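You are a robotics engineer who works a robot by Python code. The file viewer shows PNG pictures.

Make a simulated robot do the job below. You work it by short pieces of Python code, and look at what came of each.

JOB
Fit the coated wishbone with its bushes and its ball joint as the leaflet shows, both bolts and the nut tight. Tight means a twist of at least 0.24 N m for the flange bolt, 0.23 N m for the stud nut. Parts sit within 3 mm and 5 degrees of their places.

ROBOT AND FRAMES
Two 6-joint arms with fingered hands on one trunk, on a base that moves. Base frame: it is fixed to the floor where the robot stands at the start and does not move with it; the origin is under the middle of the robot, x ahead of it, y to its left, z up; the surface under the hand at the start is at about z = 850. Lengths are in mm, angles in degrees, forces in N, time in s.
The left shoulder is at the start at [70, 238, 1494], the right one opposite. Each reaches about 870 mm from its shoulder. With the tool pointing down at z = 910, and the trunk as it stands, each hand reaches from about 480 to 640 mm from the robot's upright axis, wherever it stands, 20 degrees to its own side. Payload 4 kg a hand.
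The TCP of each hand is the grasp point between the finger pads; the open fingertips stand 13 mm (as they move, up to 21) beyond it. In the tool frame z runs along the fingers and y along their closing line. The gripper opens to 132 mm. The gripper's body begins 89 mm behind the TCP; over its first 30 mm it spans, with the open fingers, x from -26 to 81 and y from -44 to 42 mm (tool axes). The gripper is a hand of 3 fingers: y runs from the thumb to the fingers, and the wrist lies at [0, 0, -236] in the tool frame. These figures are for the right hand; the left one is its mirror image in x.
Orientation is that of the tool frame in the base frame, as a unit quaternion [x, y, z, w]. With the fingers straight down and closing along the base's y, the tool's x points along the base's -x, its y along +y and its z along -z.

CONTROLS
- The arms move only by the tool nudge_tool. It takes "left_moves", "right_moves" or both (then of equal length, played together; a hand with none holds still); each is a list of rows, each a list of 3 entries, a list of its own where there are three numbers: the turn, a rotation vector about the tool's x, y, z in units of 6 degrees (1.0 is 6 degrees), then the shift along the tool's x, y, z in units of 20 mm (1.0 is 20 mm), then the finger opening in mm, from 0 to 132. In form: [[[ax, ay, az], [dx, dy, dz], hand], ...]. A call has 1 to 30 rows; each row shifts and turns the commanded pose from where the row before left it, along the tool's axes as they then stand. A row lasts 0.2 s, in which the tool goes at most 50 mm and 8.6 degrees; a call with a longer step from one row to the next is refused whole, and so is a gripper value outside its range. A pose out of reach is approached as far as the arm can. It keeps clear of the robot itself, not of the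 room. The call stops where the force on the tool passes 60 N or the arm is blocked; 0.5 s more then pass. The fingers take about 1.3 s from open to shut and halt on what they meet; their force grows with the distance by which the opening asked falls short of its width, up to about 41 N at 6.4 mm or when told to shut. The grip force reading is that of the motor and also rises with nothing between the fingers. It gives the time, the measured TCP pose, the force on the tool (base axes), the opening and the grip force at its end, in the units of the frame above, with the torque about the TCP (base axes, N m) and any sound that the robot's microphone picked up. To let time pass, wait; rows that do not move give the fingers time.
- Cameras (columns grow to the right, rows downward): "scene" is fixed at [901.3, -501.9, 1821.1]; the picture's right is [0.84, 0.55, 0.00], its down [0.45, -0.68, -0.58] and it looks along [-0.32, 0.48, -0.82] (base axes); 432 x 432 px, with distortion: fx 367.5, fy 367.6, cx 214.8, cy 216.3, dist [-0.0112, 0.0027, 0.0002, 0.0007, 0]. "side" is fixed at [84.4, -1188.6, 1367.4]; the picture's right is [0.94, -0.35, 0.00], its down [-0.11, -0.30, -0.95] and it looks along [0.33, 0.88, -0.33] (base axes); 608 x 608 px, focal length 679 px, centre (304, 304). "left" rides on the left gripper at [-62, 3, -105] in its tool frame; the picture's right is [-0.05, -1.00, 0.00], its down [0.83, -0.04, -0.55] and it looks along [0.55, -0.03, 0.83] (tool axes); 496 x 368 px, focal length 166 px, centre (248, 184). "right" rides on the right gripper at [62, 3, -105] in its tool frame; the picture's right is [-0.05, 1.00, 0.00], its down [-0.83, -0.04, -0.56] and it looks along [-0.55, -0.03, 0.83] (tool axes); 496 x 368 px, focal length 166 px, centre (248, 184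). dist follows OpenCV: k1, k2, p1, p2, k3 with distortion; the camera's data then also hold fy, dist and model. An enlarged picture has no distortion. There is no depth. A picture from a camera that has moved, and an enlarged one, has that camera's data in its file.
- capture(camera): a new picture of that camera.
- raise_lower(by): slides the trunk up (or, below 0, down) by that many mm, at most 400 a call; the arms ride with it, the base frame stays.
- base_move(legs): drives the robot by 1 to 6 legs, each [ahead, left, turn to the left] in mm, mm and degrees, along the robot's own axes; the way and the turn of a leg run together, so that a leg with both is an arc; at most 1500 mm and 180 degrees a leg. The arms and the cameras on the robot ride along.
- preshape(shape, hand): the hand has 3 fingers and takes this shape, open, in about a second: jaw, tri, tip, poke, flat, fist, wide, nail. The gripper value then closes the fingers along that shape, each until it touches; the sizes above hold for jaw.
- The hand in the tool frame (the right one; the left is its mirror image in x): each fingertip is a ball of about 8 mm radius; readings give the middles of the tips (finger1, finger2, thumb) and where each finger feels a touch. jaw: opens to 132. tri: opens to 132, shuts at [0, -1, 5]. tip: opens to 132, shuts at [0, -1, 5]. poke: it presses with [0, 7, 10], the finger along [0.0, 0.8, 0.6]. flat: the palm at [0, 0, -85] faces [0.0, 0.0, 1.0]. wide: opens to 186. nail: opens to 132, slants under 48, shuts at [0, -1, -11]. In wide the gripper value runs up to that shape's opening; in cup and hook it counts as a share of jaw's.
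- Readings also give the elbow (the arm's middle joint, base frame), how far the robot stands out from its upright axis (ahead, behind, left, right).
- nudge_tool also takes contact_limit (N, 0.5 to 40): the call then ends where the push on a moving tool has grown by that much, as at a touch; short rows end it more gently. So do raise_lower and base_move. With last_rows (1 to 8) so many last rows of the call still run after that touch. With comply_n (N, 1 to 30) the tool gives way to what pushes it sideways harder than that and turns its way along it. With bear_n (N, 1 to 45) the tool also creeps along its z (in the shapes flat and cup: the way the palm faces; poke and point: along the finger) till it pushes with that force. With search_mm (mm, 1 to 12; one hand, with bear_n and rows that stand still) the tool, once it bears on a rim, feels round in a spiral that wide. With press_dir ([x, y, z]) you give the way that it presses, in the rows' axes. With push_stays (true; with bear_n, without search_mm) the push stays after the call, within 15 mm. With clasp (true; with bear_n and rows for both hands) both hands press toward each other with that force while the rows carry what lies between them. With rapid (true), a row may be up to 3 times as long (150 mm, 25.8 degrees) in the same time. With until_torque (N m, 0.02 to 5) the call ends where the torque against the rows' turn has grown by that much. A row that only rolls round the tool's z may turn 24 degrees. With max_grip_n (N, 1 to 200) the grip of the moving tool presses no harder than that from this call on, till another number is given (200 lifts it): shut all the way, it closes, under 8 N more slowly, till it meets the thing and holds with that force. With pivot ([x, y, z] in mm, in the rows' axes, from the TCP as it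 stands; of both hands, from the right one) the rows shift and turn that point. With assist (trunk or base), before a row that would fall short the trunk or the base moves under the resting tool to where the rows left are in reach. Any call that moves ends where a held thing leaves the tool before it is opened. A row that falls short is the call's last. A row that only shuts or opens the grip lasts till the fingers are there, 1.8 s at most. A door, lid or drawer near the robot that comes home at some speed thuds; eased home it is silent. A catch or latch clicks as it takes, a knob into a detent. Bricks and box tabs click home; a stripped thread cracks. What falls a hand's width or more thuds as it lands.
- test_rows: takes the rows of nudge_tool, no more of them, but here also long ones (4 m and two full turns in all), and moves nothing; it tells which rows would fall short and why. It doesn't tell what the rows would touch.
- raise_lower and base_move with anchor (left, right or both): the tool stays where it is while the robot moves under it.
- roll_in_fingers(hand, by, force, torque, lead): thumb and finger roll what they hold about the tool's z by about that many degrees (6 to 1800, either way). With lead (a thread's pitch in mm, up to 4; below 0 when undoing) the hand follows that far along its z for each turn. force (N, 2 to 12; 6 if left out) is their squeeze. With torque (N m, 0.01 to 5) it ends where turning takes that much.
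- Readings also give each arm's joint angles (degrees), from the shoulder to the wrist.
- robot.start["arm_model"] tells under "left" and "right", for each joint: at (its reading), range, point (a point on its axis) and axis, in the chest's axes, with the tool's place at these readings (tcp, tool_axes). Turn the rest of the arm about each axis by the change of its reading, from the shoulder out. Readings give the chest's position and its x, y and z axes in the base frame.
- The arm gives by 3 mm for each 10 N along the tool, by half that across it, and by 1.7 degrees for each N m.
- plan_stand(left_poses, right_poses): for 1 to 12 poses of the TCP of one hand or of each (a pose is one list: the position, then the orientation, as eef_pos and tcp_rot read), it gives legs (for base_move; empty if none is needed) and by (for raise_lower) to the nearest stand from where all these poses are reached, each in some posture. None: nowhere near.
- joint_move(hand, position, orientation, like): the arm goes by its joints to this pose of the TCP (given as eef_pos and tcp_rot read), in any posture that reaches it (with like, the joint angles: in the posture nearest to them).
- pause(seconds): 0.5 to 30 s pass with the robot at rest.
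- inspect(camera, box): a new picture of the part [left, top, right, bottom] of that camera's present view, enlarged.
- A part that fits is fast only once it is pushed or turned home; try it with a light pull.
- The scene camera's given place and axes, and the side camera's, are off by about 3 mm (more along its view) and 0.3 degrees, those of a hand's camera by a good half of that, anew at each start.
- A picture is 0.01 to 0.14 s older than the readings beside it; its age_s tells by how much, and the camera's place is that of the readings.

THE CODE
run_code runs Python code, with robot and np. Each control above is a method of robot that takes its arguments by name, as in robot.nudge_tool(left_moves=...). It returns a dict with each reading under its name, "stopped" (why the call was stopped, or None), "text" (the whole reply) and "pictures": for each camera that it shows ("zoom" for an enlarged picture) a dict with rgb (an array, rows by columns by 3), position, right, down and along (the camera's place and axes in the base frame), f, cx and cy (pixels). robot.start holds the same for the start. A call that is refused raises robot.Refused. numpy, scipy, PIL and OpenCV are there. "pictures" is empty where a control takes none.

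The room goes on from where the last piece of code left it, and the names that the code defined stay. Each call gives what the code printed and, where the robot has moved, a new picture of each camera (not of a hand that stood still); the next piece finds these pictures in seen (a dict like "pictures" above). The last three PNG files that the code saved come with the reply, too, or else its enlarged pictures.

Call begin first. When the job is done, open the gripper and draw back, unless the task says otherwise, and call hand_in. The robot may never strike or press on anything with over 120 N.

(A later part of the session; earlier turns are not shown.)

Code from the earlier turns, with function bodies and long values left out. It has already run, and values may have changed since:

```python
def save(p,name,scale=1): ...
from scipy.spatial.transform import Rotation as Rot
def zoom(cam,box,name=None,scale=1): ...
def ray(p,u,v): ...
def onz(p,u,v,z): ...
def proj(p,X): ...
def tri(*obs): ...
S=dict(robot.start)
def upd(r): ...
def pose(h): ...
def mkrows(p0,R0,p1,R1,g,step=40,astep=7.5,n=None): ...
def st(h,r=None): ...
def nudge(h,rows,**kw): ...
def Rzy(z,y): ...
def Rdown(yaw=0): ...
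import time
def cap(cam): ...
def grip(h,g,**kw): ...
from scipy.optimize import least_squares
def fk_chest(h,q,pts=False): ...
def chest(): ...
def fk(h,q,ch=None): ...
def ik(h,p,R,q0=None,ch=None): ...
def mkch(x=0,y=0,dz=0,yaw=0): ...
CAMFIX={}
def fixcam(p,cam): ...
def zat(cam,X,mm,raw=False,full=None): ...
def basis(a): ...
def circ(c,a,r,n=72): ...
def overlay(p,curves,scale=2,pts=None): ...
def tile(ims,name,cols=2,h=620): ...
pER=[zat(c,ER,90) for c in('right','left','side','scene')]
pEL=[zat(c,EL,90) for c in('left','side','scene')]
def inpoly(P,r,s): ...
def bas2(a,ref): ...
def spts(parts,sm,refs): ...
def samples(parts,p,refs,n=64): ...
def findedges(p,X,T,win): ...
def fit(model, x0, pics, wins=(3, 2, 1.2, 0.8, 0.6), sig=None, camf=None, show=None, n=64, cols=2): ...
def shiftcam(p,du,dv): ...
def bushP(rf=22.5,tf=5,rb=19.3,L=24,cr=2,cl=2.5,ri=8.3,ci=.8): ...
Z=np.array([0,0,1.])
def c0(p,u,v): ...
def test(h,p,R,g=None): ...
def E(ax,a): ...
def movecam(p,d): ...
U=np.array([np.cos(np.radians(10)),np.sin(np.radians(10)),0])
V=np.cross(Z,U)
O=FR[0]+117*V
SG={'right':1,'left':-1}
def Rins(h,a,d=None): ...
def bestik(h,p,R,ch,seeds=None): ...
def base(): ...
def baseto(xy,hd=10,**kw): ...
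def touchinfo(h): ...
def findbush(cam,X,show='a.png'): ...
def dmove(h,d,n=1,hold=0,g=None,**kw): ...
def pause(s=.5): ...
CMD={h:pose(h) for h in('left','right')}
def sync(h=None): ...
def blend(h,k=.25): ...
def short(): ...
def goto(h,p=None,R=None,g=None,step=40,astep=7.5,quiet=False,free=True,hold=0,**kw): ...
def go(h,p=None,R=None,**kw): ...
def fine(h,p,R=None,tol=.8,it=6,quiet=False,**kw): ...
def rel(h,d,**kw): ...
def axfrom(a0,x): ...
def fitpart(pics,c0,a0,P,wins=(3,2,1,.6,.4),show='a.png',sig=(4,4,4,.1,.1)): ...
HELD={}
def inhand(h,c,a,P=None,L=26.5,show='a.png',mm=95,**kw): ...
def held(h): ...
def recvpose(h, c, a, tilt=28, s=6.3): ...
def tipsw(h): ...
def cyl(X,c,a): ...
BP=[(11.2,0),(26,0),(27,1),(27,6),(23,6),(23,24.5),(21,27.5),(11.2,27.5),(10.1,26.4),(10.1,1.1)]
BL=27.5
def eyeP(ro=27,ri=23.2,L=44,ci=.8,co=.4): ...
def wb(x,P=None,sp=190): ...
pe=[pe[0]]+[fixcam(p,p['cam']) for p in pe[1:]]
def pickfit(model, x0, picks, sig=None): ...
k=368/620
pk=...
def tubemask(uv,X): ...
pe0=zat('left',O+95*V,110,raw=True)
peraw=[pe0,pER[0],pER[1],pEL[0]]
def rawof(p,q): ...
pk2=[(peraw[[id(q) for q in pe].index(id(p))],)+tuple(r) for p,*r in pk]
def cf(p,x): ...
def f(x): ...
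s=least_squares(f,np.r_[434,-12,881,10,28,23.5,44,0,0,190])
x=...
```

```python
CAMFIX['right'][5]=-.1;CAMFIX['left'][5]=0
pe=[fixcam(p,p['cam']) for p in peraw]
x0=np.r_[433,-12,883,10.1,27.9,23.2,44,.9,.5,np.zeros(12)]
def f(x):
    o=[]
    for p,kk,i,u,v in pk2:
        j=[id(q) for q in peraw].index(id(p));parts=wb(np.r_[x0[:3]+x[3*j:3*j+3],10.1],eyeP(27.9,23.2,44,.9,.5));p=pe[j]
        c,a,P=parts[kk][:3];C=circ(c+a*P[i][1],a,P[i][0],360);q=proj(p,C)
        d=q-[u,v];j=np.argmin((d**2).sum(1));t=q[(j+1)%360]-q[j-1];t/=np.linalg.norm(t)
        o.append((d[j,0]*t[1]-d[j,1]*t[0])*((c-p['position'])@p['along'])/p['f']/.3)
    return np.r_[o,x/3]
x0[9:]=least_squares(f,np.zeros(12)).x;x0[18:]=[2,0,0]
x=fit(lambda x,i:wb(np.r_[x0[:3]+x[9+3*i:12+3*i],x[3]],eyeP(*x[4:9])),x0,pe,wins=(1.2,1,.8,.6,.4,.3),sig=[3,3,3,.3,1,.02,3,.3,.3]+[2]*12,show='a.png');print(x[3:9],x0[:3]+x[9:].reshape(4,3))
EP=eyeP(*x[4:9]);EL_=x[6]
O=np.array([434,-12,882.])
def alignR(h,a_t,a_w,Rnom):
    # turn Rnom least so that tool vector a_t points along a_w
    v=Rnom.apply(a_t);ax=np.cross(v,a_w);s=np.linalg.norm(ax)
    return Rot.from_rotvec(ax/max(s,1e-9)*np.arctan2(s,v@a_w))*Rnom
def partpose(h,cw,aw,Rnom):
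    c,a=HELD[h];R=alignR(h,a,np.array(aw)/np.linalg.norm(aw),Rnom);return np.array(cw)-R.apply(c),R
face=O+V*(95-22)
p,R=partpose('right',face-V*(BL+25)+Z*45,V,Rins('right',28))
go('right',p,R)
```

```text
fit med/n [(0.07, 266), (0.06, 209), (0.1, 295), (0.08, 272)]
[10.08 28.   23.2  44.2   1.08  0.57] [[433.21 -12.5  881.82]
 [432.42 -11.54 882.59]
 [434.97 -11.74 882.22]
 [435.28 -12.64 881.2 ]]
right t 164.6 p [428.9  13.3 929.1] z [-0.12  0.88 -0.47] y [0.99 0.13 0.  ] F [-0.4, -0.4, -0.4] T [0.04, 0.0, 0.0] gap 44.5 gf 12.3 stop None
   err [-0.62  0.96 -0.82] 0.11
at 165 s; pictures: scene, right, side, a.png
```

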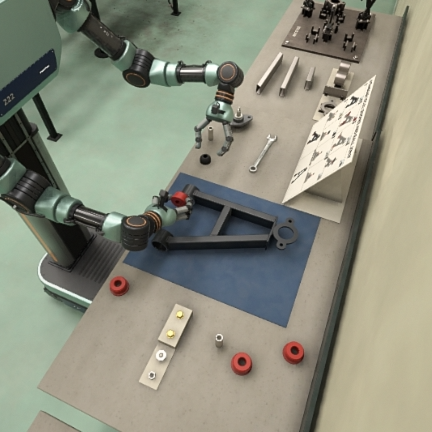

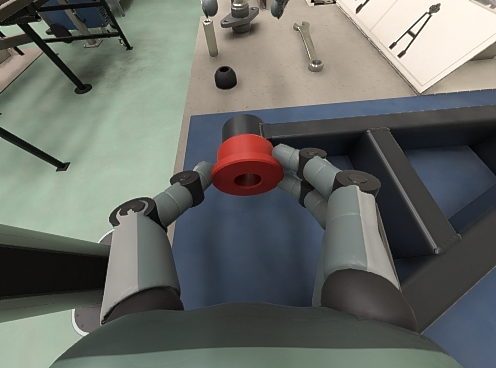

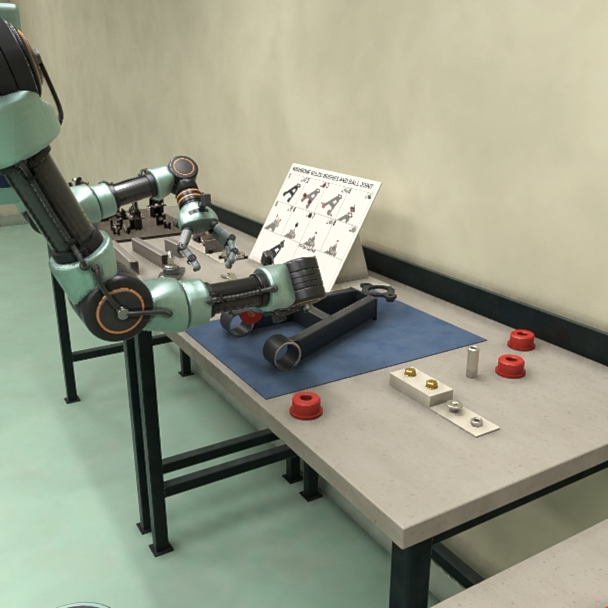

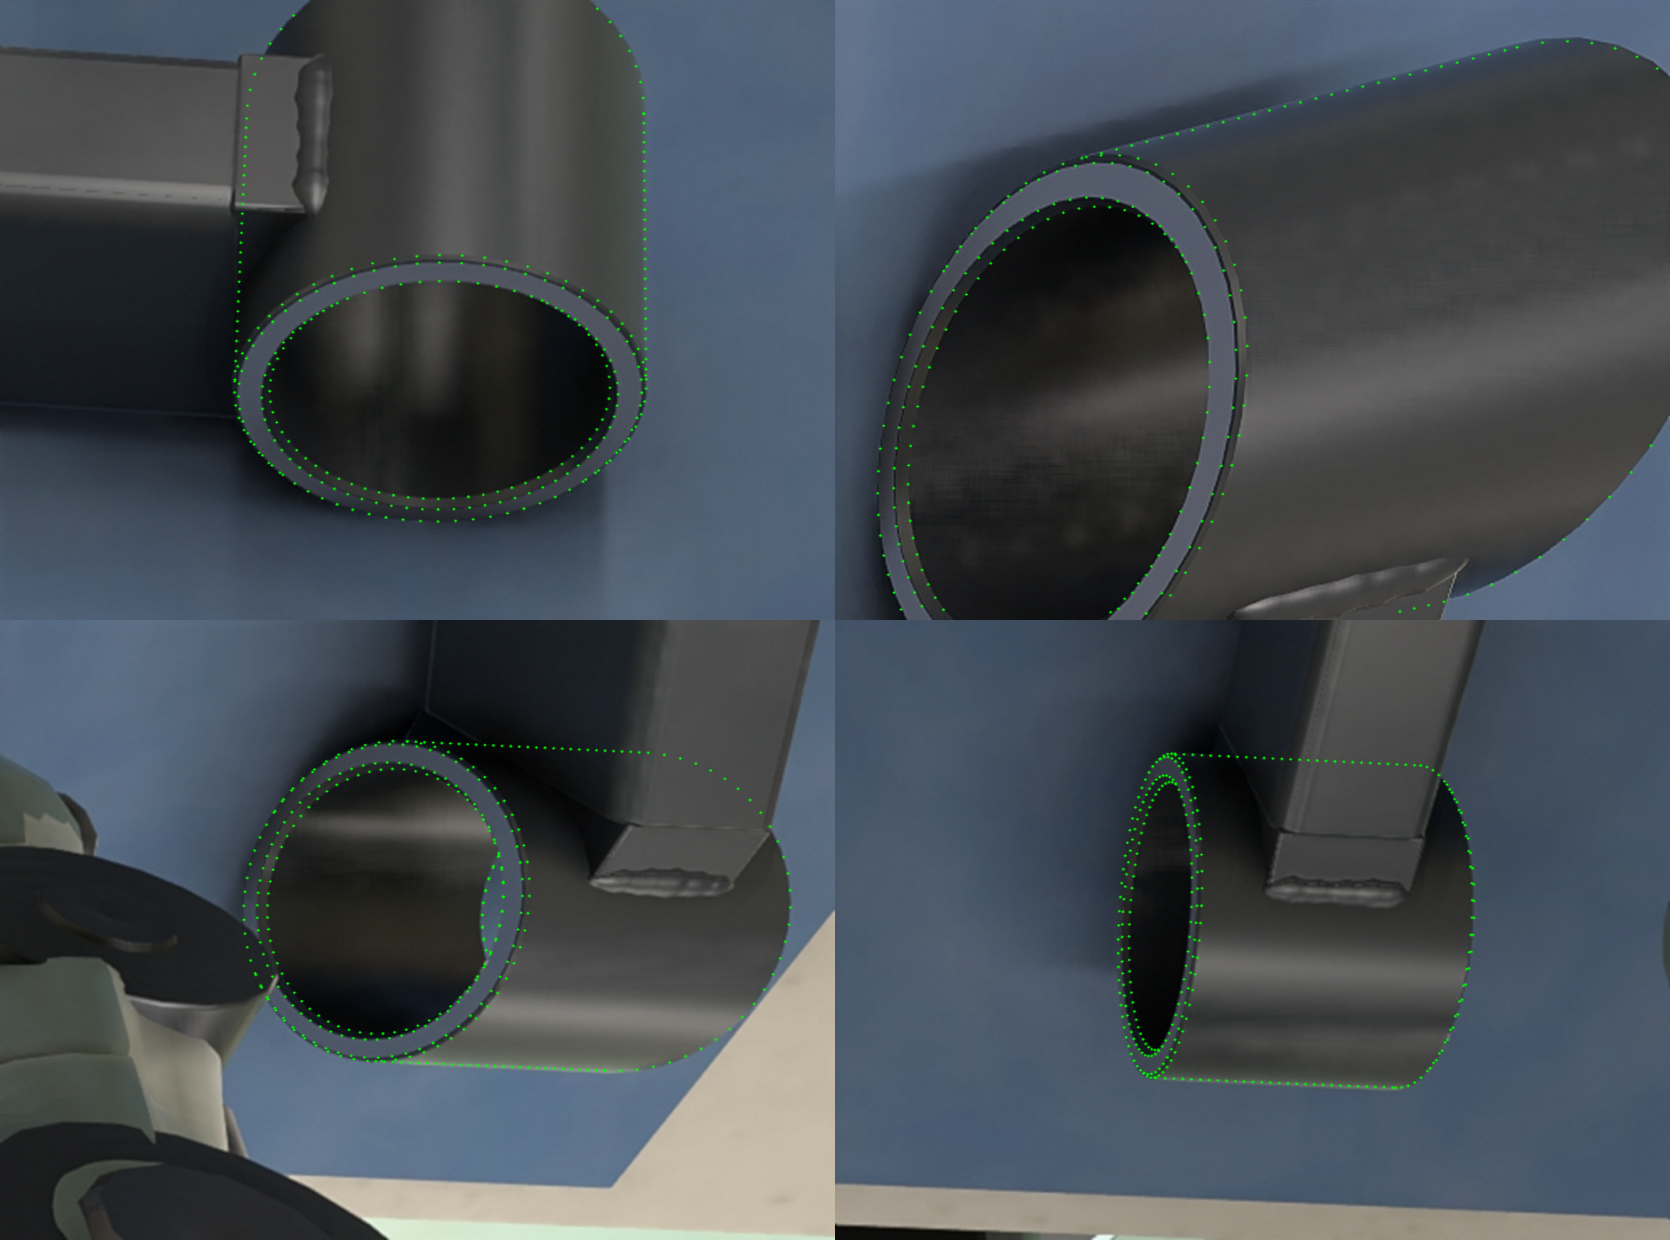

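```python
p,R=partpose('right',face-V*(BL+4)+Z*45,V,Rins('right',28))
go('right',p,R,quiet=True)
fine('right',p-Z*42,R,step=10,contact_limit=3)
pause()
def relfit(cam,h,ce,show='a.png',mm=120,extra=[],P=None,wins=(2.5,1.5,1,.6,.4,.3)):
    P=P or BP
    c,a=held(h);z=zat(cam,(c+ce)/2,mm)
    def m(x,i): return [(x[:3],axfrom(a,x[3:5]),P),(x[5:8],E('z',x[8]).apply(V),EP)]+[(x[5:8]+V*o,V*s,PP) for o,s,PP in extra]
    x=fit(m,np.r_[c,0,0,ce,0],[z],wins=wins,sig=[2,2,2,.03,.03,2,2,1.5,.5],show=show)
    cb,ab,ce2=x[:3],axfrom(a,x[3:5]),x[5:8]
    W=np.stack([U,V,Z]);L=max(s for r,s in P)
    print(cam,'nose-eye centre (u,v,z)',W@(cb+ab*L-ce2),'axis',(W@ab).round(3),'eye',ce2,'yaw',x[8].round(2),'part shift',cb-c)
    return cb,ab,ce2
cb,ab,ce=relfit('right','right',O+95*V,'a.png')
cb2,ab2,ce2=relfit('left','right',O+95*V,'b.png')
```

```text
right t 170.5 p [427.3  32.2 887.9] z [-0.12  0.88 -0.47] y [ 0.99  0.13 -0.  ] F [-0.5, 0.4, -0.4] T [0.02, -0.01, -0.02] gap 42.3 gf 12.2 stop None
   err [ 1.43 -0.82 -0.02] 0.17 tries 5
fit med/n [(0.09, 335)]
right nose-eye centre (u,v,z) [ -2.36 -28.19   1.22] axis [-0.07  1.   -0.02] eye [418.44  81.28 881.9 ] yaw 0.06 part shift [-0.6  -2.01 -0.99]
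fit med/n [(0.06, 218)]
left nose-eye centre (u,v,z) [  1.54 -29.22   2.35] axis [-0.02  1.   -0.01] eye [416.6   83.96 882.4 ] yaw -0.36 part shift [0.24 0.03 0.29]
at 171 s; pictures: scene, right, side, a.png, b.png
```

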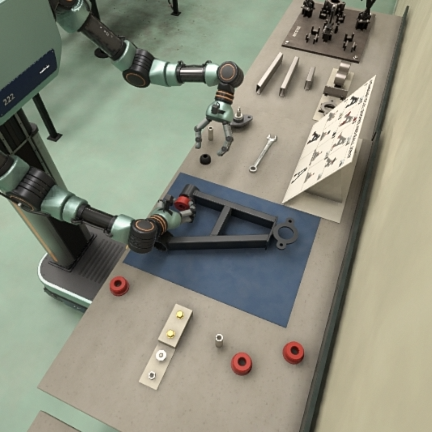

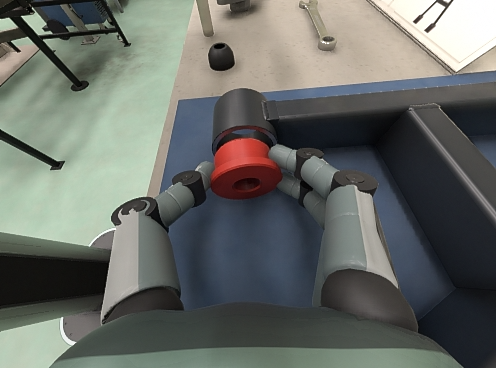

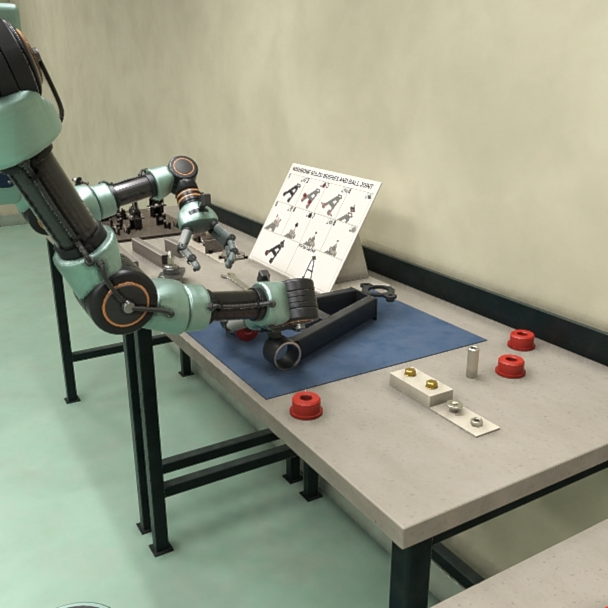

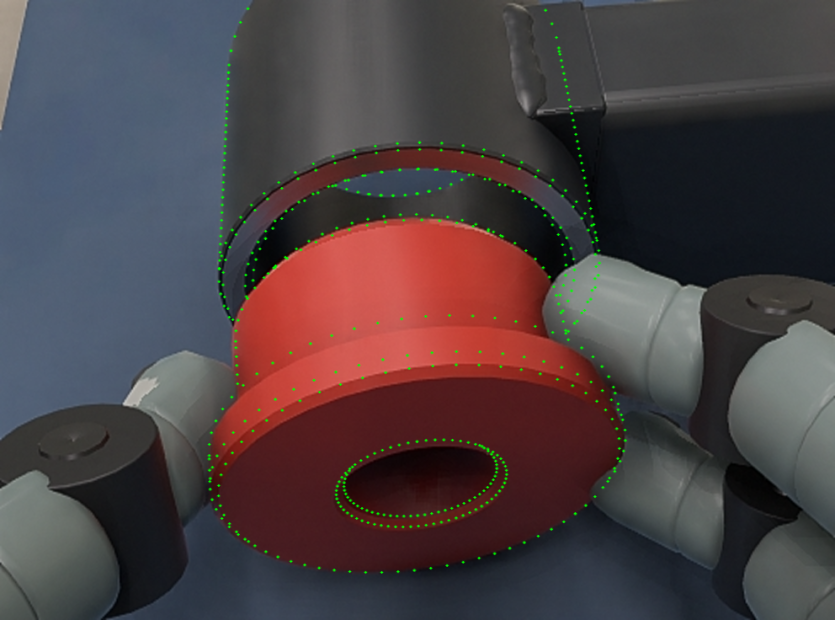

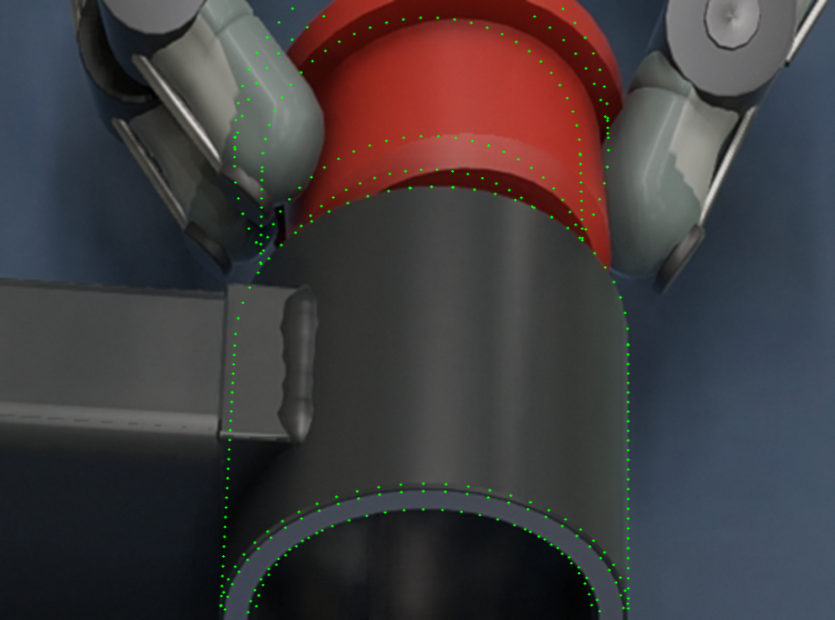

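```python
touchinfo('right')
p,R=pose('right')
c,a=inhand('right',R.inv().apply(cb-p),R.inv().apply(ab),mm=110,sig=(4,4,4,.2,.2),wins=(2,2,1.5,1,.6,.4))
print(cyl(np.array(S['right_fingertips']),c,a))
cb,ab,ce=relfit('right','right',ce,'b.png',wins=(1,.6,.4))
```

```text
['right_fingertips: [[12.4, 24.8, 3.8], [-10.6, 29.0, 5.0], [0.0, -30.6, 4.2]]', 'right_touch: [[9.8, 18.0, 3.8], [-11.4, 23.3, 3.6], [-2.1, -25.4, 1.6]]'] []
fit med/n [(0.06, 299)]
in hand [-6.8  -0.48 -4.2 ] [ 0.48 -0.12  0.87] tilt 29.6
[[13.12 29.99]
 [ 2.64 31.01]
 [14.16 28.69]]
fit med/n [(0.05, 488)]
right nose-eye centre (u,v,z) [ -2.57 -28.99   2.09] axis [-0.08  1.    0.01] eye [418.43  81.31 881.86] yaw 0.06 part shift [0.01 0.01 0.  ]
at 171 s; pictures: a.png, b.png
```

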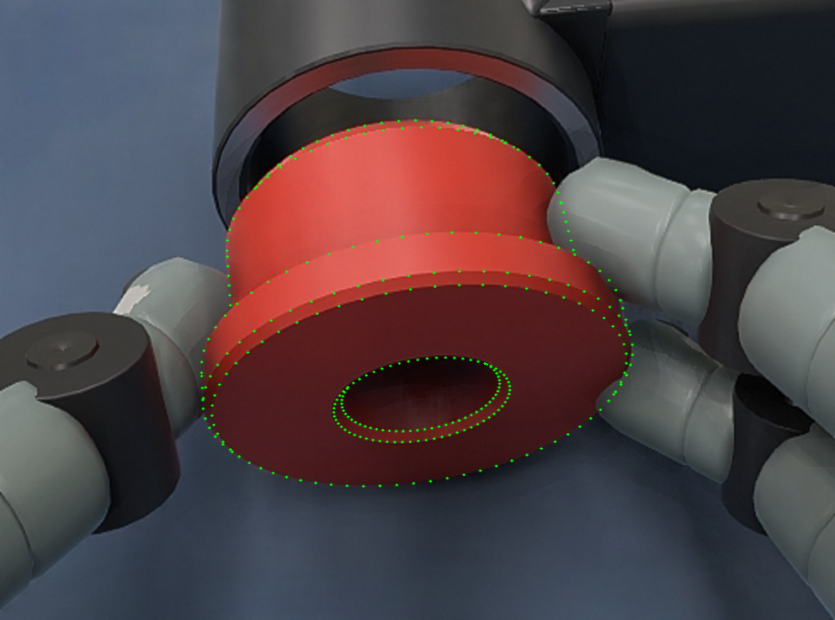

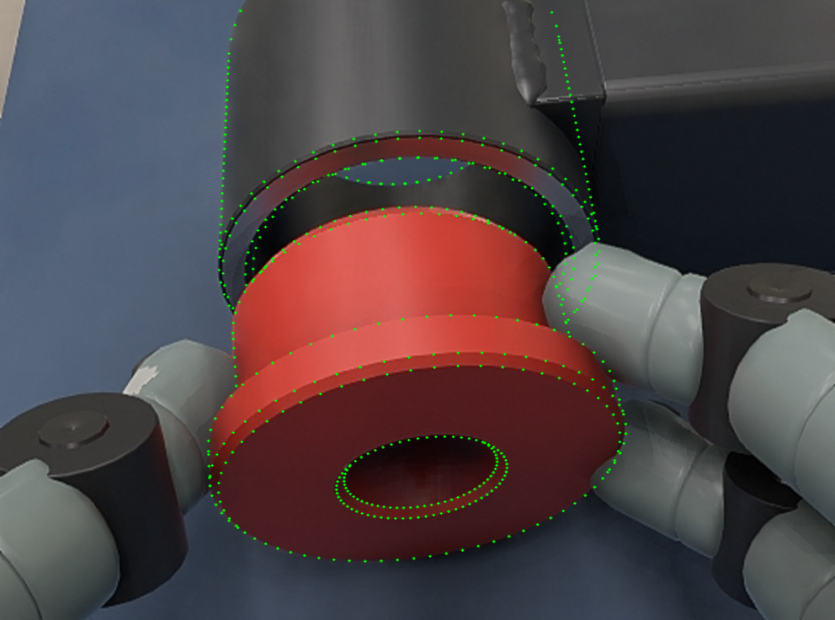

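```python
def toaxis(h,ce,d,gap,L=None,tol=.7,**kw):
    # put the held part's nose 'gap' before the eye's face (negative: inside); d: direction of insertion
    L=L or BL
    p,R=partpose(h,ce-d*(22.1+gap+L),d,CMD[h][1]); return fine(h,p,R,tol=tol,**kw)
toaxis('right',ce,V,2.5,contact_limit=3)
pause()
cb,ab,ce=relfit('right','right',ce,'b.png',wins=(2,1.5,1,.6,.4));touchinfo('right')
```

```text
right t 172.1 p [427.   37.1 886. ] z [-0.05  0.87 -0.49] y [ 1.    0.06 -0.  ] F [1.1, -0.4, 1.1] T [-0.01, 0.03, 0.04] gap 42.3 gf 11.5 stop None
   err [-0.58  0.12  0.21] 0.38 tries 1
fit med/n [(0.06, 486)]
right nose-eye centre (u,v,z) [  0.88 -24.42  -0.09] axis [-0.01  1.   -0.01] eye [417.23  81.17 881.39] yaw 0.05 part shift [ 0.3   0.01 -0.5 ]
['right_fingertips: [[12.4, 23.9, 4.2], [-10.6, 29.0, 5.0], [0.0, -30.6, 4.2]]', 'right_touch: [[9.5, 17.8, 3.7], [-11.2, 24.1, 4.0], [-2.0, -25.6, 2.4]]'] []
at 173 s; pictures: scene, right, side, b.png
```

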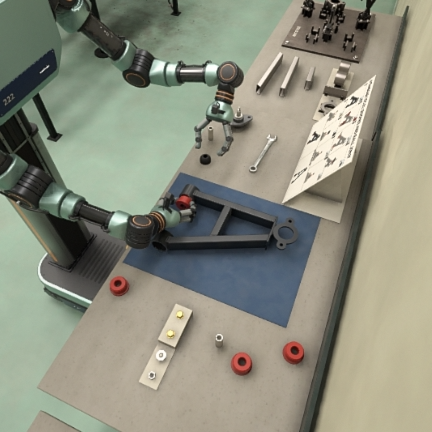

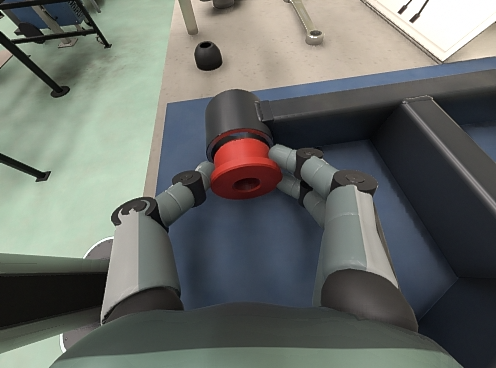

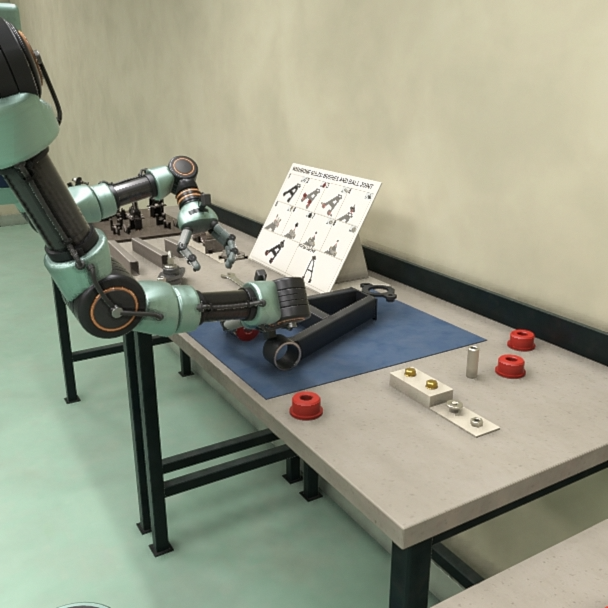

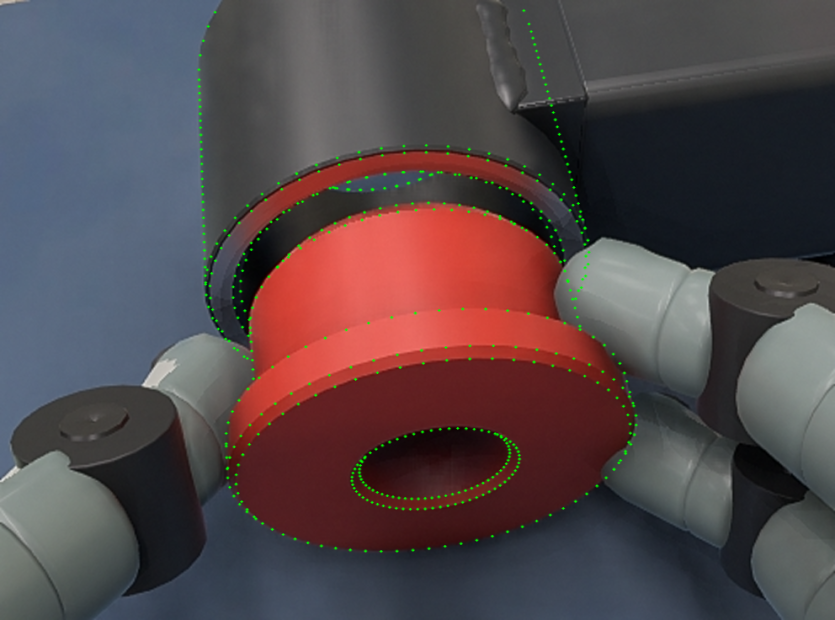

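```python
W=np.stack([U,V,Z])
def meanF(h):
    pause(.5);return W@np.array(S[h+'_mean force'] if h+'_mean force' in S else S[h+'_ft_force'])
p0=CMD['right'][0].copy()-0.5*U
for s in(3,5,7,9):
    r=goto('right',p0+V*s,quiet=True,free=False,contact_limit=5)
    F=meanF('right');print(s,W@(pose('right')[0]-p0),F,S['right_ft_force'],r['stopped'],S['right_finger_gap'])
    if r['stopped'] or F[1]<-4: break
print(S['text'])
cb,ab,ce2=relfit('right','right',ce,'b.png',wins=(2,1.5,1,.6,.4));touchinfo('right')
```

```text
3 [0.53 3.24 0.85] [ 0.02 -0.18  0.3 ] [0.4, -0.2, -1.1] None 41.7
5 [0.51 3.14 0.75] [ 0.17 -0.1  -0.19] [0.3, -0.4, -0.8] None 41.7
7 [0.51 3.14 0.75] [0.04 0.03 0.02] [-0.1, 0.0, 0.2] None 41.7
9 [0.51 3.14 0.85] [-0.13  0.21 -0.24] [0.3, -1.5, 0.1] None 41.7
clock: 176.5
left_eef_pos: [405.2, 221.0, 969.4]
left_tcp_rot: [0.596, 0.707, -0.248, 0.29]
left_ft_force: [0.8, -0.5, 0.3]
left_mean force: [0.43, -0.04, -0.11]
left_ft_torque: [0.02, -0.03, 0.03]
left_finger_gap: 61.2
left_grip_force: 0.0
left_shape: jaw
left_fingertips: [[-12.4, 38.5, 5.0], [11.5, 37.8, 5.3], [0.1, -39.9, 3.4]]
left_joint angles: [24.3, 21.6, 0.0, 75.8, 65.8, -101.9, 3.9]
left_elbow: [75.0, 292.2, 1103.9]
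right_eef_pos: [426.9, 40.1, 886.7]
right_tcp_rot: [0.593, 0.626, 0.347, -0.37]
right_ft_force: [0.3, -1.5, 0.1]
right_mean force: [-0.16, 0.18, -0.24]
right_ft_torque: [-0.01, -0.03, 0.01]
right_finger_gap: 41.7
right_grip_force: 12.4
right_shape: jaw
right_fingertips: [[12.6, 24.1, 5.7], [-10.6, 29.0, 5.0], [0.0, -30.6, 4.2]]
right_touch: [[9.2, 18.0, 3.8], [-10.7, 24.9, 3.4], [-3.2, -24.6, 2.2]]
right_joint angles: [16.3, -9.5, 0.0, 66.3, 52.5, -77.4, -1.1]
right_elbow: [138.0, -247.2, 1070.8]
trunk travel left (down, up): [-810.0, 130.0]
robot x, y, heading: [-76.8, -99.5, 10.2]
stands out: [603.0, 262.0, 450.0, 300.0]
chest position: [-75.9, -97.1, 1365.2]
chest axes: [[0.9844, 0.1758, -0.0027], [-0.1758, 0.9844, -0.0008], [0.0025, 0.0012, 1.0]]
fit med/n [(0.06, 483)]
right nose-eye centre (u,v,z) [  0.13 -22.13  -0.62] axis [-0.01  1.   -0.03] eye [417.29  82.17 881.42] yaw 0.01 part shift [-0.47  0.27 -1.28]
['right_fingertips: [[12.6, 24.1, 5.7], [-10.6, 29.0, 5.0], [0.0, -30.6, 4.2]]', 'right_touch: [[9.2, 18.0, 3.8], [-10.7, 24.9, 3.4], [-3.2, -24.6, 2.2]]'] []
at 176 s; pictures: scene, side, b.png
```

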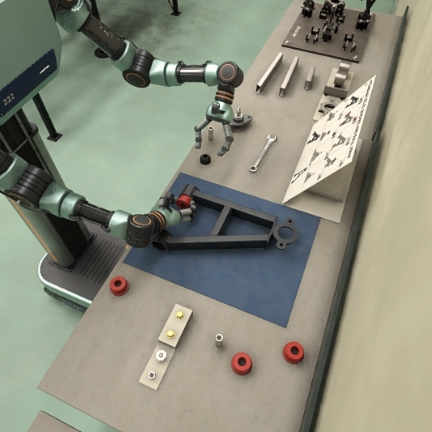

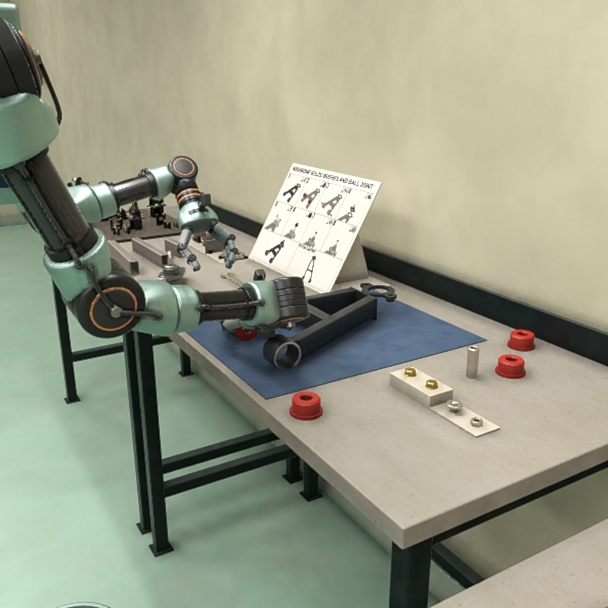

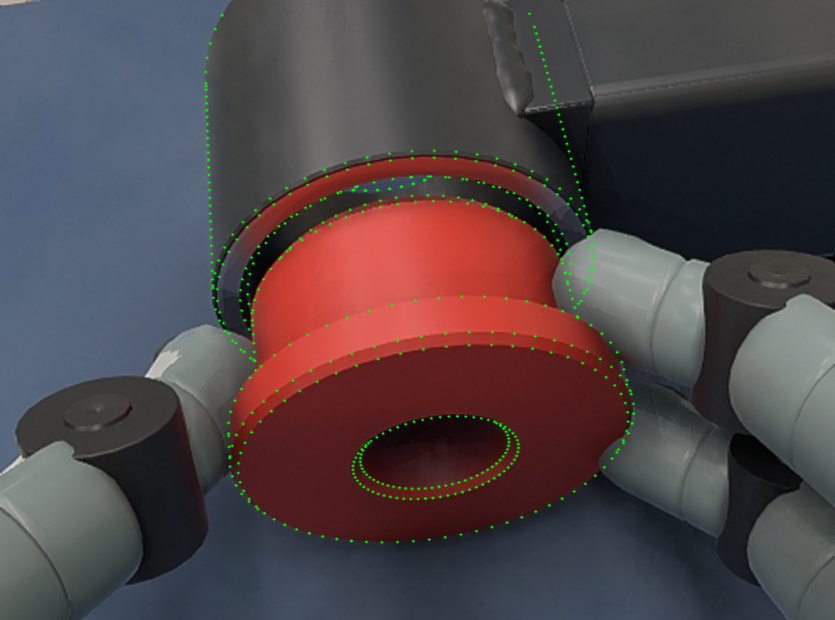

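```python
sync('right');p0=pose('right')[0]
print(test('right',p0+V*8,pose('right')[1]))
goto('right',p0-V*3.5+Z*1.5,quiet=True)
r=upd(robot.base_move(legs=[[0,70,0]],anchor='both'));sync();st('right');print(S['right_joint angles'],S['robot x, y, heading'])
c,a=inhand('right',*HELD['right'],mm=110,sig=(4,4,4,.2,.2),wins=(2,2,1.5,1,.6,.4));print(cyl(np.array(S['right_fingertips']),c,a))
cb,ab,ce=relfit('right','right',ce,'b.png',wins=(2,1.5,1,.6,.4))
```

```text
(False, "right hand would fall short: row 1 (row 1: the arm would meet the robot's body; short by 8.0 mm and 0.0 degrees; the last pose is in reach with the trunk moved by 50.0 mm; with assist the robot looks for a place from which the rows are in reach)")
right t 179.8 p [426.2  33.8 887.6] z [-0.05  0.87 -0.49] y [ 1.    0.06 -0.  ] F [0.3, 0.5, -0.3] T [-0.03, 0.01, 0.02] gap 41.7 gf 12.0 stop None
[15.6, -0.7, 0.0, 68.6, 60.7, -81.2, -1.6] [-95.1, -30.6, 10.4]
fit med/n [(0.07, 297)]
in hand [-5.31  1.83 -2.29] [ 0.46 -0.13  0.88] tilt 28.5
[[11.04 25.35]
 [ 0.45 28.62]
 [12.34 31.14]]
fit med/n [(0.07, 464)]
right nose-eye centre (u,v,z) [  0.84 -28.74   3.39] axis [-0.01  1.   -0.03] eye [417.34  84.51 879.94] yaw -0.01 part shift [-0.02  0.01 -0.03]
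at 180 s; pictures: scene, right, side, a.png, b.png
```

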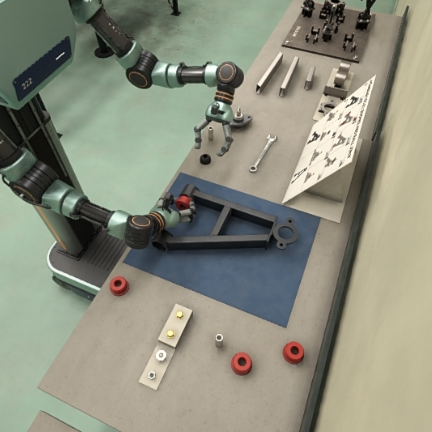

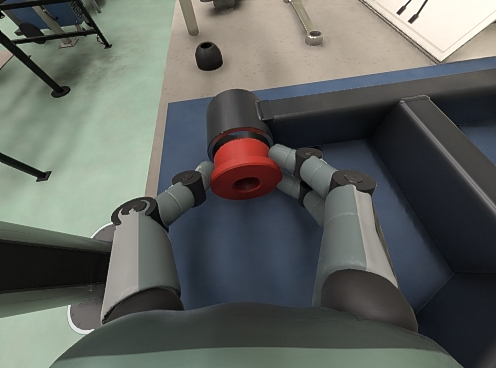

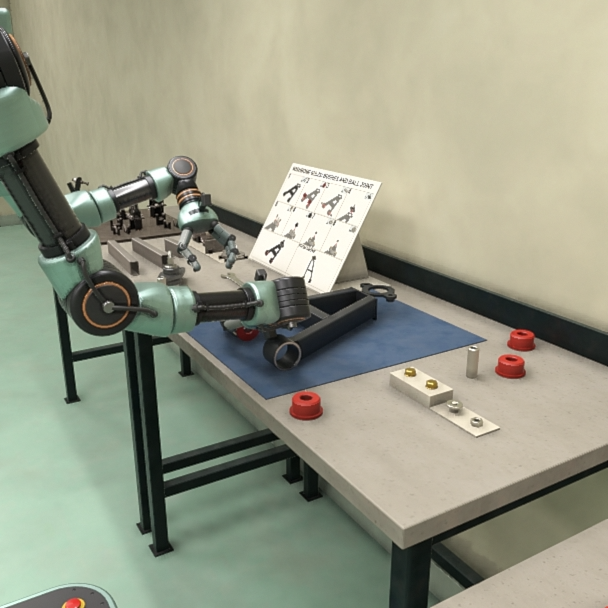

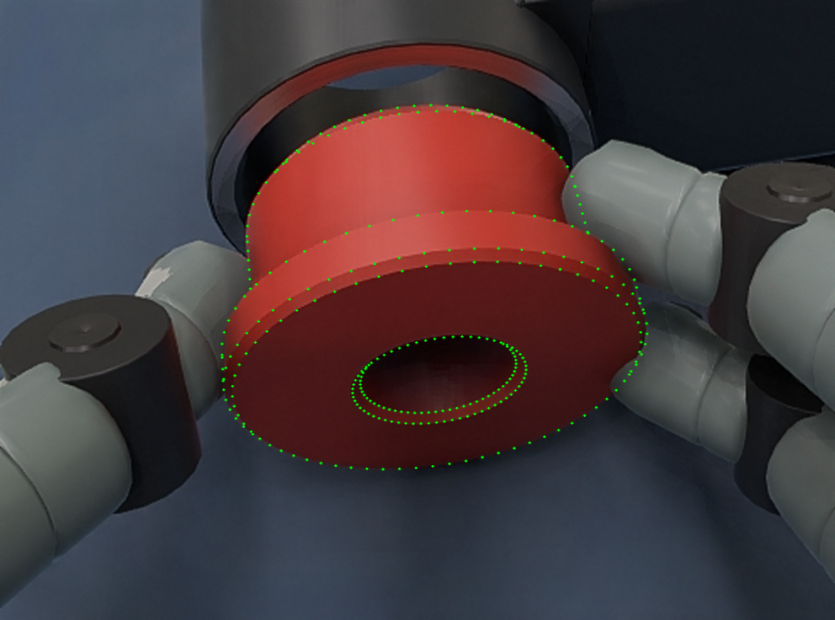

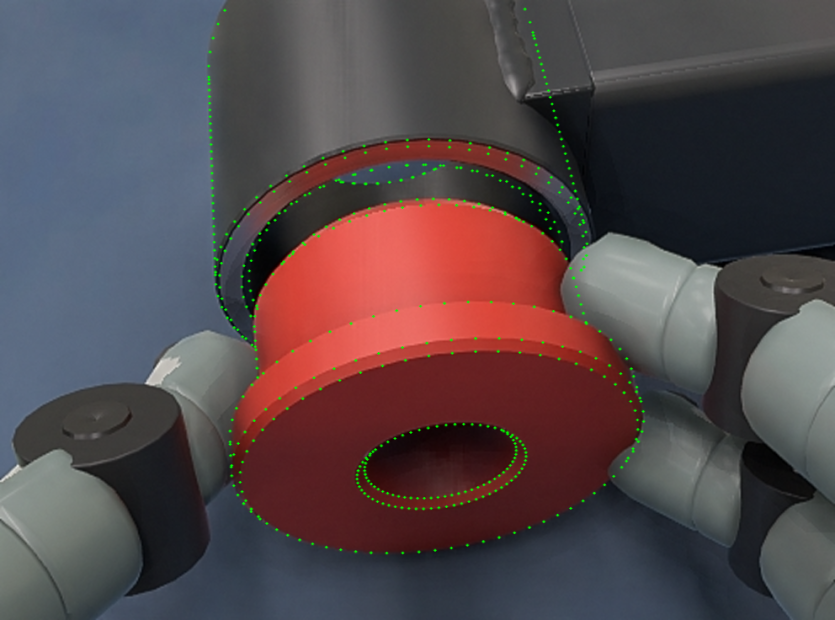

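```python
pause()
r=robot.capture(camera='right');print(r.keys())
MOUNT={}
for h in('left','right'):
    q=cap(h);p,R=pose(h);M=np.stack([q['right'],q['down'],q['along']],1)
    MOUNT[h]=(R.inv().apply(q['position']-p),R.inv().as_matrix()@M);print(MOUNT[h])
def edgescore(model,x,pics,n=64):
    tot=0;cnt=0
    for i,p in enumerate(pics):
        parts=model(x,i);refs=[basis(pt[1])[1] for pt in parts];sm=samples(parts,p,refs,n);X,T=spts(parts,sm,refs)
        e,nn,w=findedges(p,X,T,2.0);d=np.abs(((proj(p,X)-e)*nn).sum(1));tot+=(w*np.exp(-.5*(d/.8)**2)).sum();cnt+=len(w)
    return tot/cnt
import io,contextlib
def mfit(model,x0,pics,starts,show=None,**kw):
    best=None
    for d in starts:
        with contextlib.redirect_stdout(io.StringIO()): x=fit(model,np.array(x0,float)+d,pics,**kw)
        s=edgescore(model,x,pics)
        if best is None or s>best[0]: best=(s,x)
    kw=dict(kw);kw['wins']=(.4,.3)
    with contextlib.redirect_stdout(io.StringIO()): x=fit(model,best[1],pics,show=show,**kw)
    print('score',round(best[0],3),end=' ');return x
def relfit(cam,h,ce,show='a.png',mm=120,extra=[],P=None,wins=(1.5,1,.6,.4),setheld=True):
    P=P or BP;L=max(s for r,s in P)
    c,a=held(h);z=zat(cam,(c+a*L*.3+ce)/2,mm)
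    def m(x,i): return [(x[:3],axfrom(a,x[3:5]),P),(x[5:8],E('z',x[8]).apply(V),EP)]+[(x[5:8]+V*o,V*s,PP) for o,s,PP in extra]
    sig=[3,3,3,.1,.1,3,3,2,.5];dn=np.array(z['down']);rt=np.array(z['right'])
    x=mfit(m,np.r_[c,0,0,ce,0],[z],[np.r_[d,0,0,d,0] for d in(0*dn,1.5*dn,-1.5*dn,1.5*rt,-1.5*rt)],wins=wins,sig=sig)
    x=mfit(m,x,[z],[np.r_[np.zeros(5),d,0] for d in(0*dn,1.5*dn,-1.5*dn,1.5*rt,-1.5*rt)],wins=wins,sig=sig,show=show)
    cb,ab,ce2=x[:3],axfrom(a,x[3:5]),x[5:8]
    print('\n',cam,'nose-eye centre (u,v,z)',W@(cb+ab*L-ce2),'axis',(W@ab).round(3),'eye',ce2,'yaw',x[8].round(2),'part shift',cb-c)
    if setheld and cam==h:
        p,R=pose(h);HELD[h]=(R.inv().apply(cb-p),R.inv().apply(ab));print(' held',HELD[h],'tips',cyl(np.array(S[h+'_fingertips']),*HELD[h]).tolist().__repr__()[:0],cyl(np.array(S[h+'_fingertips']),*HELD[h]).ravel())
    return cb,ab,ce2
t=time.time();cb,ab,ce=relfit('right','right',np.array([417.3,82.5,881.4]),'b.png');print(time.time()-t)
```

```text
dict_keys(['stopped', 'text', 'taken', 'pictures'])
(array([ -62.25,    4.28, -103.65]), array([[-0.05,  0.83,  0.55],
       [-1.  , -0.04, -0.03],
       [ 0.  , -0.55,  0.83]]))
(array([  63.54,    5.07, -103.51]), array([[-0.05, -0.83, -0.55],
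       [ 1.  , -0.04, -0.03],
       [ 0.  , -0.56,  0.83]]))
score 0.682 score 0.682 
 right nose-eye centre (u,v,z) [  0.32 -26.49   0.7 ] axis [-0.01  1.   -0.03] eye [418.32  82.64 882.65] yaw 0.07 part shift [-0.04  0.06 -0.08]
 held (array([-5.35,  1.79, -2.19]), array([ 0.46, -0.13,  0.88])) tips  [10.97 25.41  0.41 28.62 12.26 31.12]
17.852579832077026
at 180 s; pictures: scene, side, b.png
```

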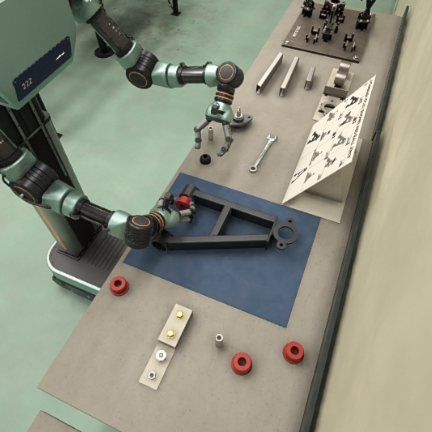

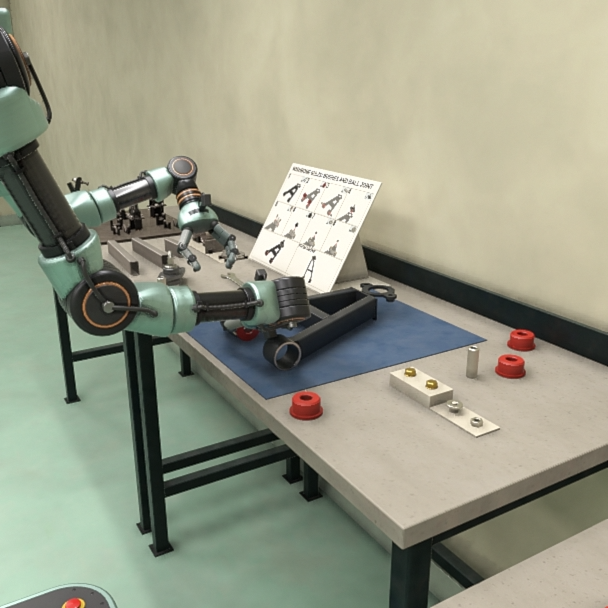

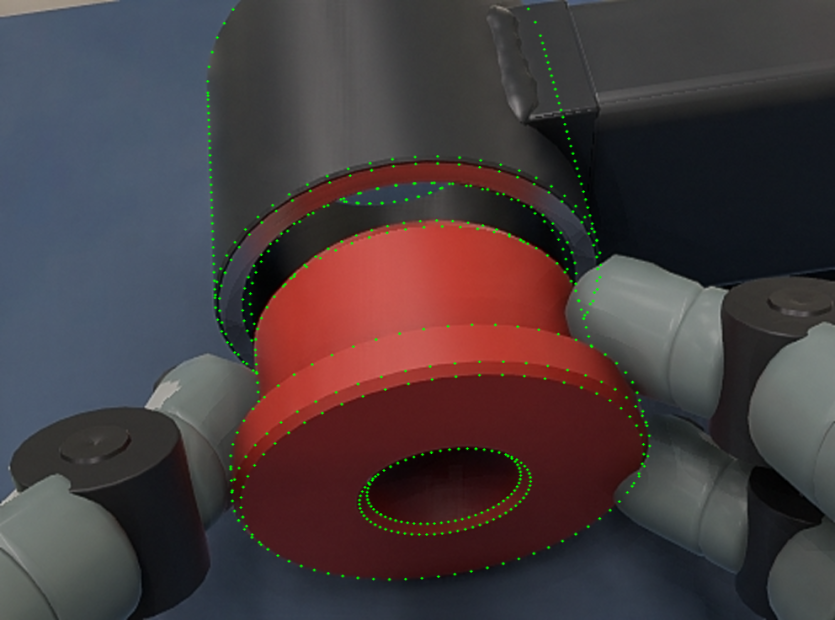

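```python
MOUNT={h:(np.array([62.*SG[h],3,-105]),MOUNT[h][1]) for h in MOUNT}
def campose(z):
    # tool pose as the picture's own camera data tell it
    h=z['cam'];d=CAMFIX[h];M=np.stack([z['right'],z['down'],z['along']],1)@Rot.from_rotvec(np.radians(d[3:])).as_matrix().T
    pos=z['position']-M@d[:3];R=Rot.from_matrix(M@MOUNT[h][1].T);return pos-R.apply(MOUNT[h][0]),R
def correct(h,pt,a,pt_to,a_to,**kw):
    # move the commanded pose so that the point pt / axis a (as measured) come to pt_to / a_to
    ax=np.cross(a,a_to);s=np.linalg.norm(ax);dR=Rot.from_rotvec(ax/max(s,1e-9)*np.arctan2(s,a@a_to))
    p,R=CMD[h];kw.setdefault('quiet',True);kw.setdefault('free',False)
    return go(h,pt_to+dR.apply(p-pt),dR*R,**kw)
correct('right',cb+ab*BL,ab,ce-V*(22.1+1),V)
p0=CMD['right'][0].copy()
for s in(3,5,7,9):
    r=go('right',p0+V*s,quiet=True,free=False,contact_limit=5)
    F=meanF('right');print(s,W@(pose('right')[0]-p0),F,r['stopped'],S['right_finger_gap'])
    if r['stopped'] or F[1]<-3: break
touchinfo('right')
cb,ab,ce2=relfit('right','right',ce,'b.png')
```

```text
3 [1.16 5.64 0.31] [-0.46  0.23 -0.13] None 41.7
5 [1.39 5.8  0.61] [ 0.15 -0.01 -0.17] None 41.7
7 [ 1.5   7.61 -0.09] [-0.08 -2.83  0.23] None 41.7
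9 [ 0.79  8.14 -0.99] [-0.1  -3.94 -0.04] None 41.7
['right_fingertips: [[11.3, 22.8, 4.7], [-10.6, 29.0, 5.0], [0.0, -30.6, 4.2]]', 'right_touch: [[10.6, 17.9, 6.4], [-10.2, 24.2, 4.6], [-1.0, -24.9, 2.9]]'] []
score 0.656 score 0.656 
 right nose-eye centre (u,v,z) [  0.01 -16.93   0.37] axis [0.01 1.   0.05] eye [417.35  82.85 882.19] yaw 0.14 part shift [-1.59 -1.67 -0.33]
 held (array([-6.39,  0.13, -3.45]), array([ 0.5 , -0.12,  0.86])) tips  [13.15 26.84  1.65 30.33 13.46 29.37]
at 186 s; pictures: scene, right, side, b.png
```

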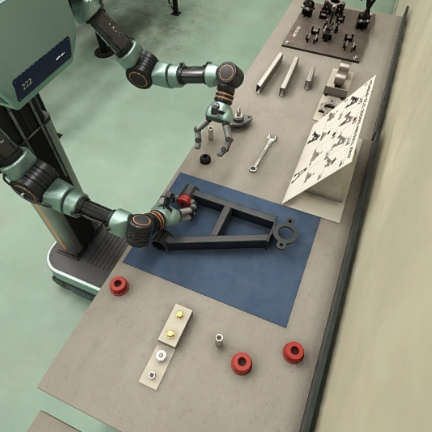

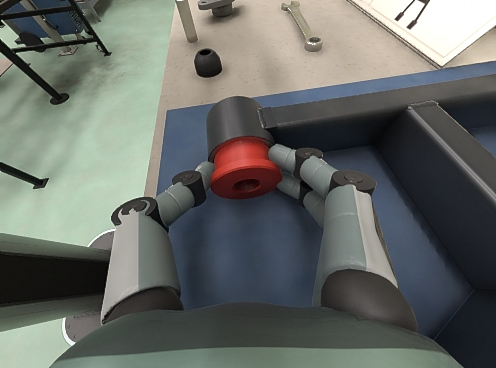

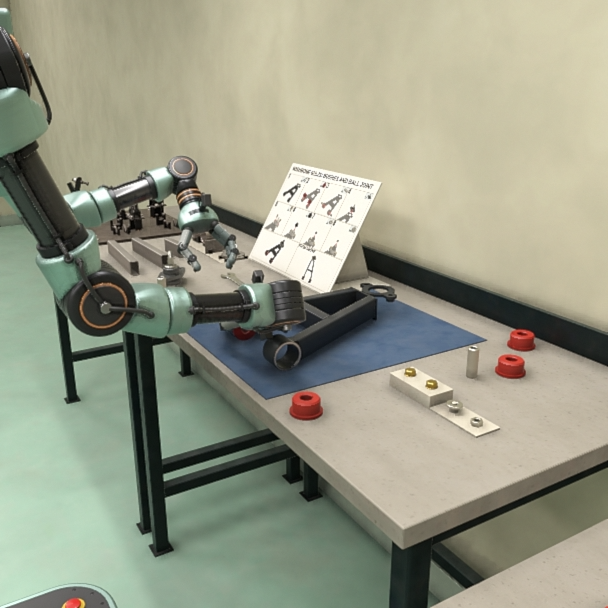

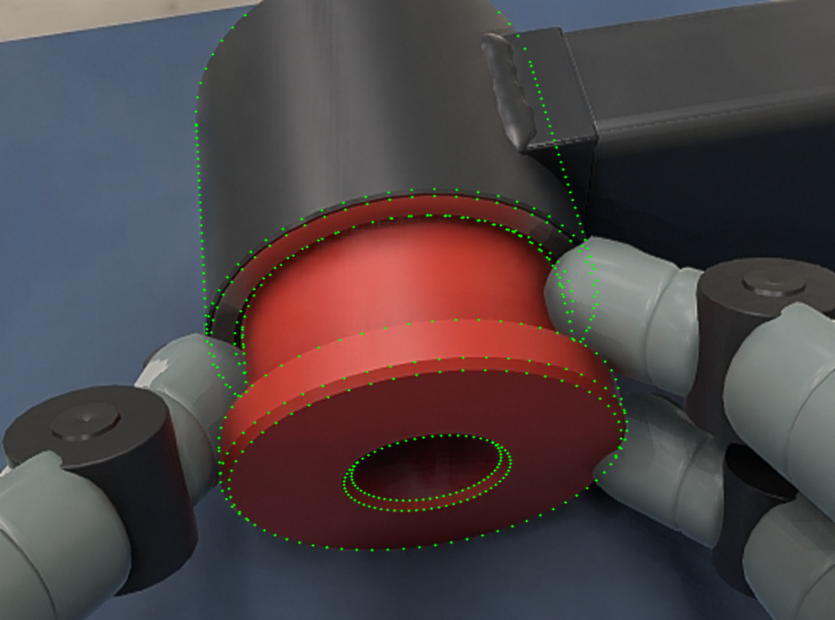

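```python
rel('right',-V*1.5,quiet=True,free=False)
grip('right',64);st('right')
rel('right',-V*10+Z*14,step=8,contact_limit=4)
pause()
def eyefit(cam,ce,parts,show='a.png',mm=125,free=True):
    # parts: list of (profile, direction sign, position of s=0 along V from the eye's centre)
    z=zat(cam,ce+V*np.mean([0]+[o for P,sg,o in parts]),mm)
    def m(x,i):
        v=E('z',x[3]).apply(V);u=np.cross(v,Z)
        out=[(x[:3],v,EP)]
        for j,(P,sg,o) in enumerate(parts):
            y=x[4+3*j:7+3*j];a=v*sg+u*y[1]+Z*y[2];a/=np.linalg.norm(a)
            out.append((x[:3]+v*y[0]-(u*y[1]+Z*y[2])*abs(abs(y[0])-22)*.9,a,P))
        return out
    x0=np.r_[ce,0,np.concatenate([[o,0,0] for P,sg,o in parts])] if parts else np.r_[ce,0];n=len(x0)
    sig=[3,3,2,1]+[4,.04,.04]*len(parts);dn=np.array(z['down']);rt=np.array(z['right'])
    x=mfit(m,x0,[z],[np.r_[d,np.zeros(n-3)] for d in(0*dn,1.5*dn,-1.5*dn,1.5*rt,-1.5*rt)],wins=(2,1,.6,.4),sig=sig,show=show,n=48)
    print('eye',x[:3],'yaw',x[3].round(2),'parts',x[4:].reshape(-1,3).round(3).tolist());return x
x=eyefit('right',ce,[(BP,1,-44.4)])
```

```text
right t 187.9 p [424.6  45.2 885.2] z [-0.04  0.89 -0.46] y [ 1.    0.04 -0.  ] F [0.0, -0.5, -0.1] T [0.0, 0.01, 0.02] gap 64.1 gf 0.1 stop None
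right t 189.0 p [427.3  34.3 900.6] z [-0.04  0.88 -0.47] y [ 1.    0.04 -0.01] F [0.3, -0.8, 0.3] T [-0.01, 0.0, -0.02] gap 64.1 gf 0.1 stop None
   err [ 1.83 -0.18  0.31] 0.27
score 0.744 eye [419.95  82.67 882.48] yaw 0.2 parts [[-43.693, 0.014, 0.023]]
at 190 s; pictures: scene, right, side, a.png
```

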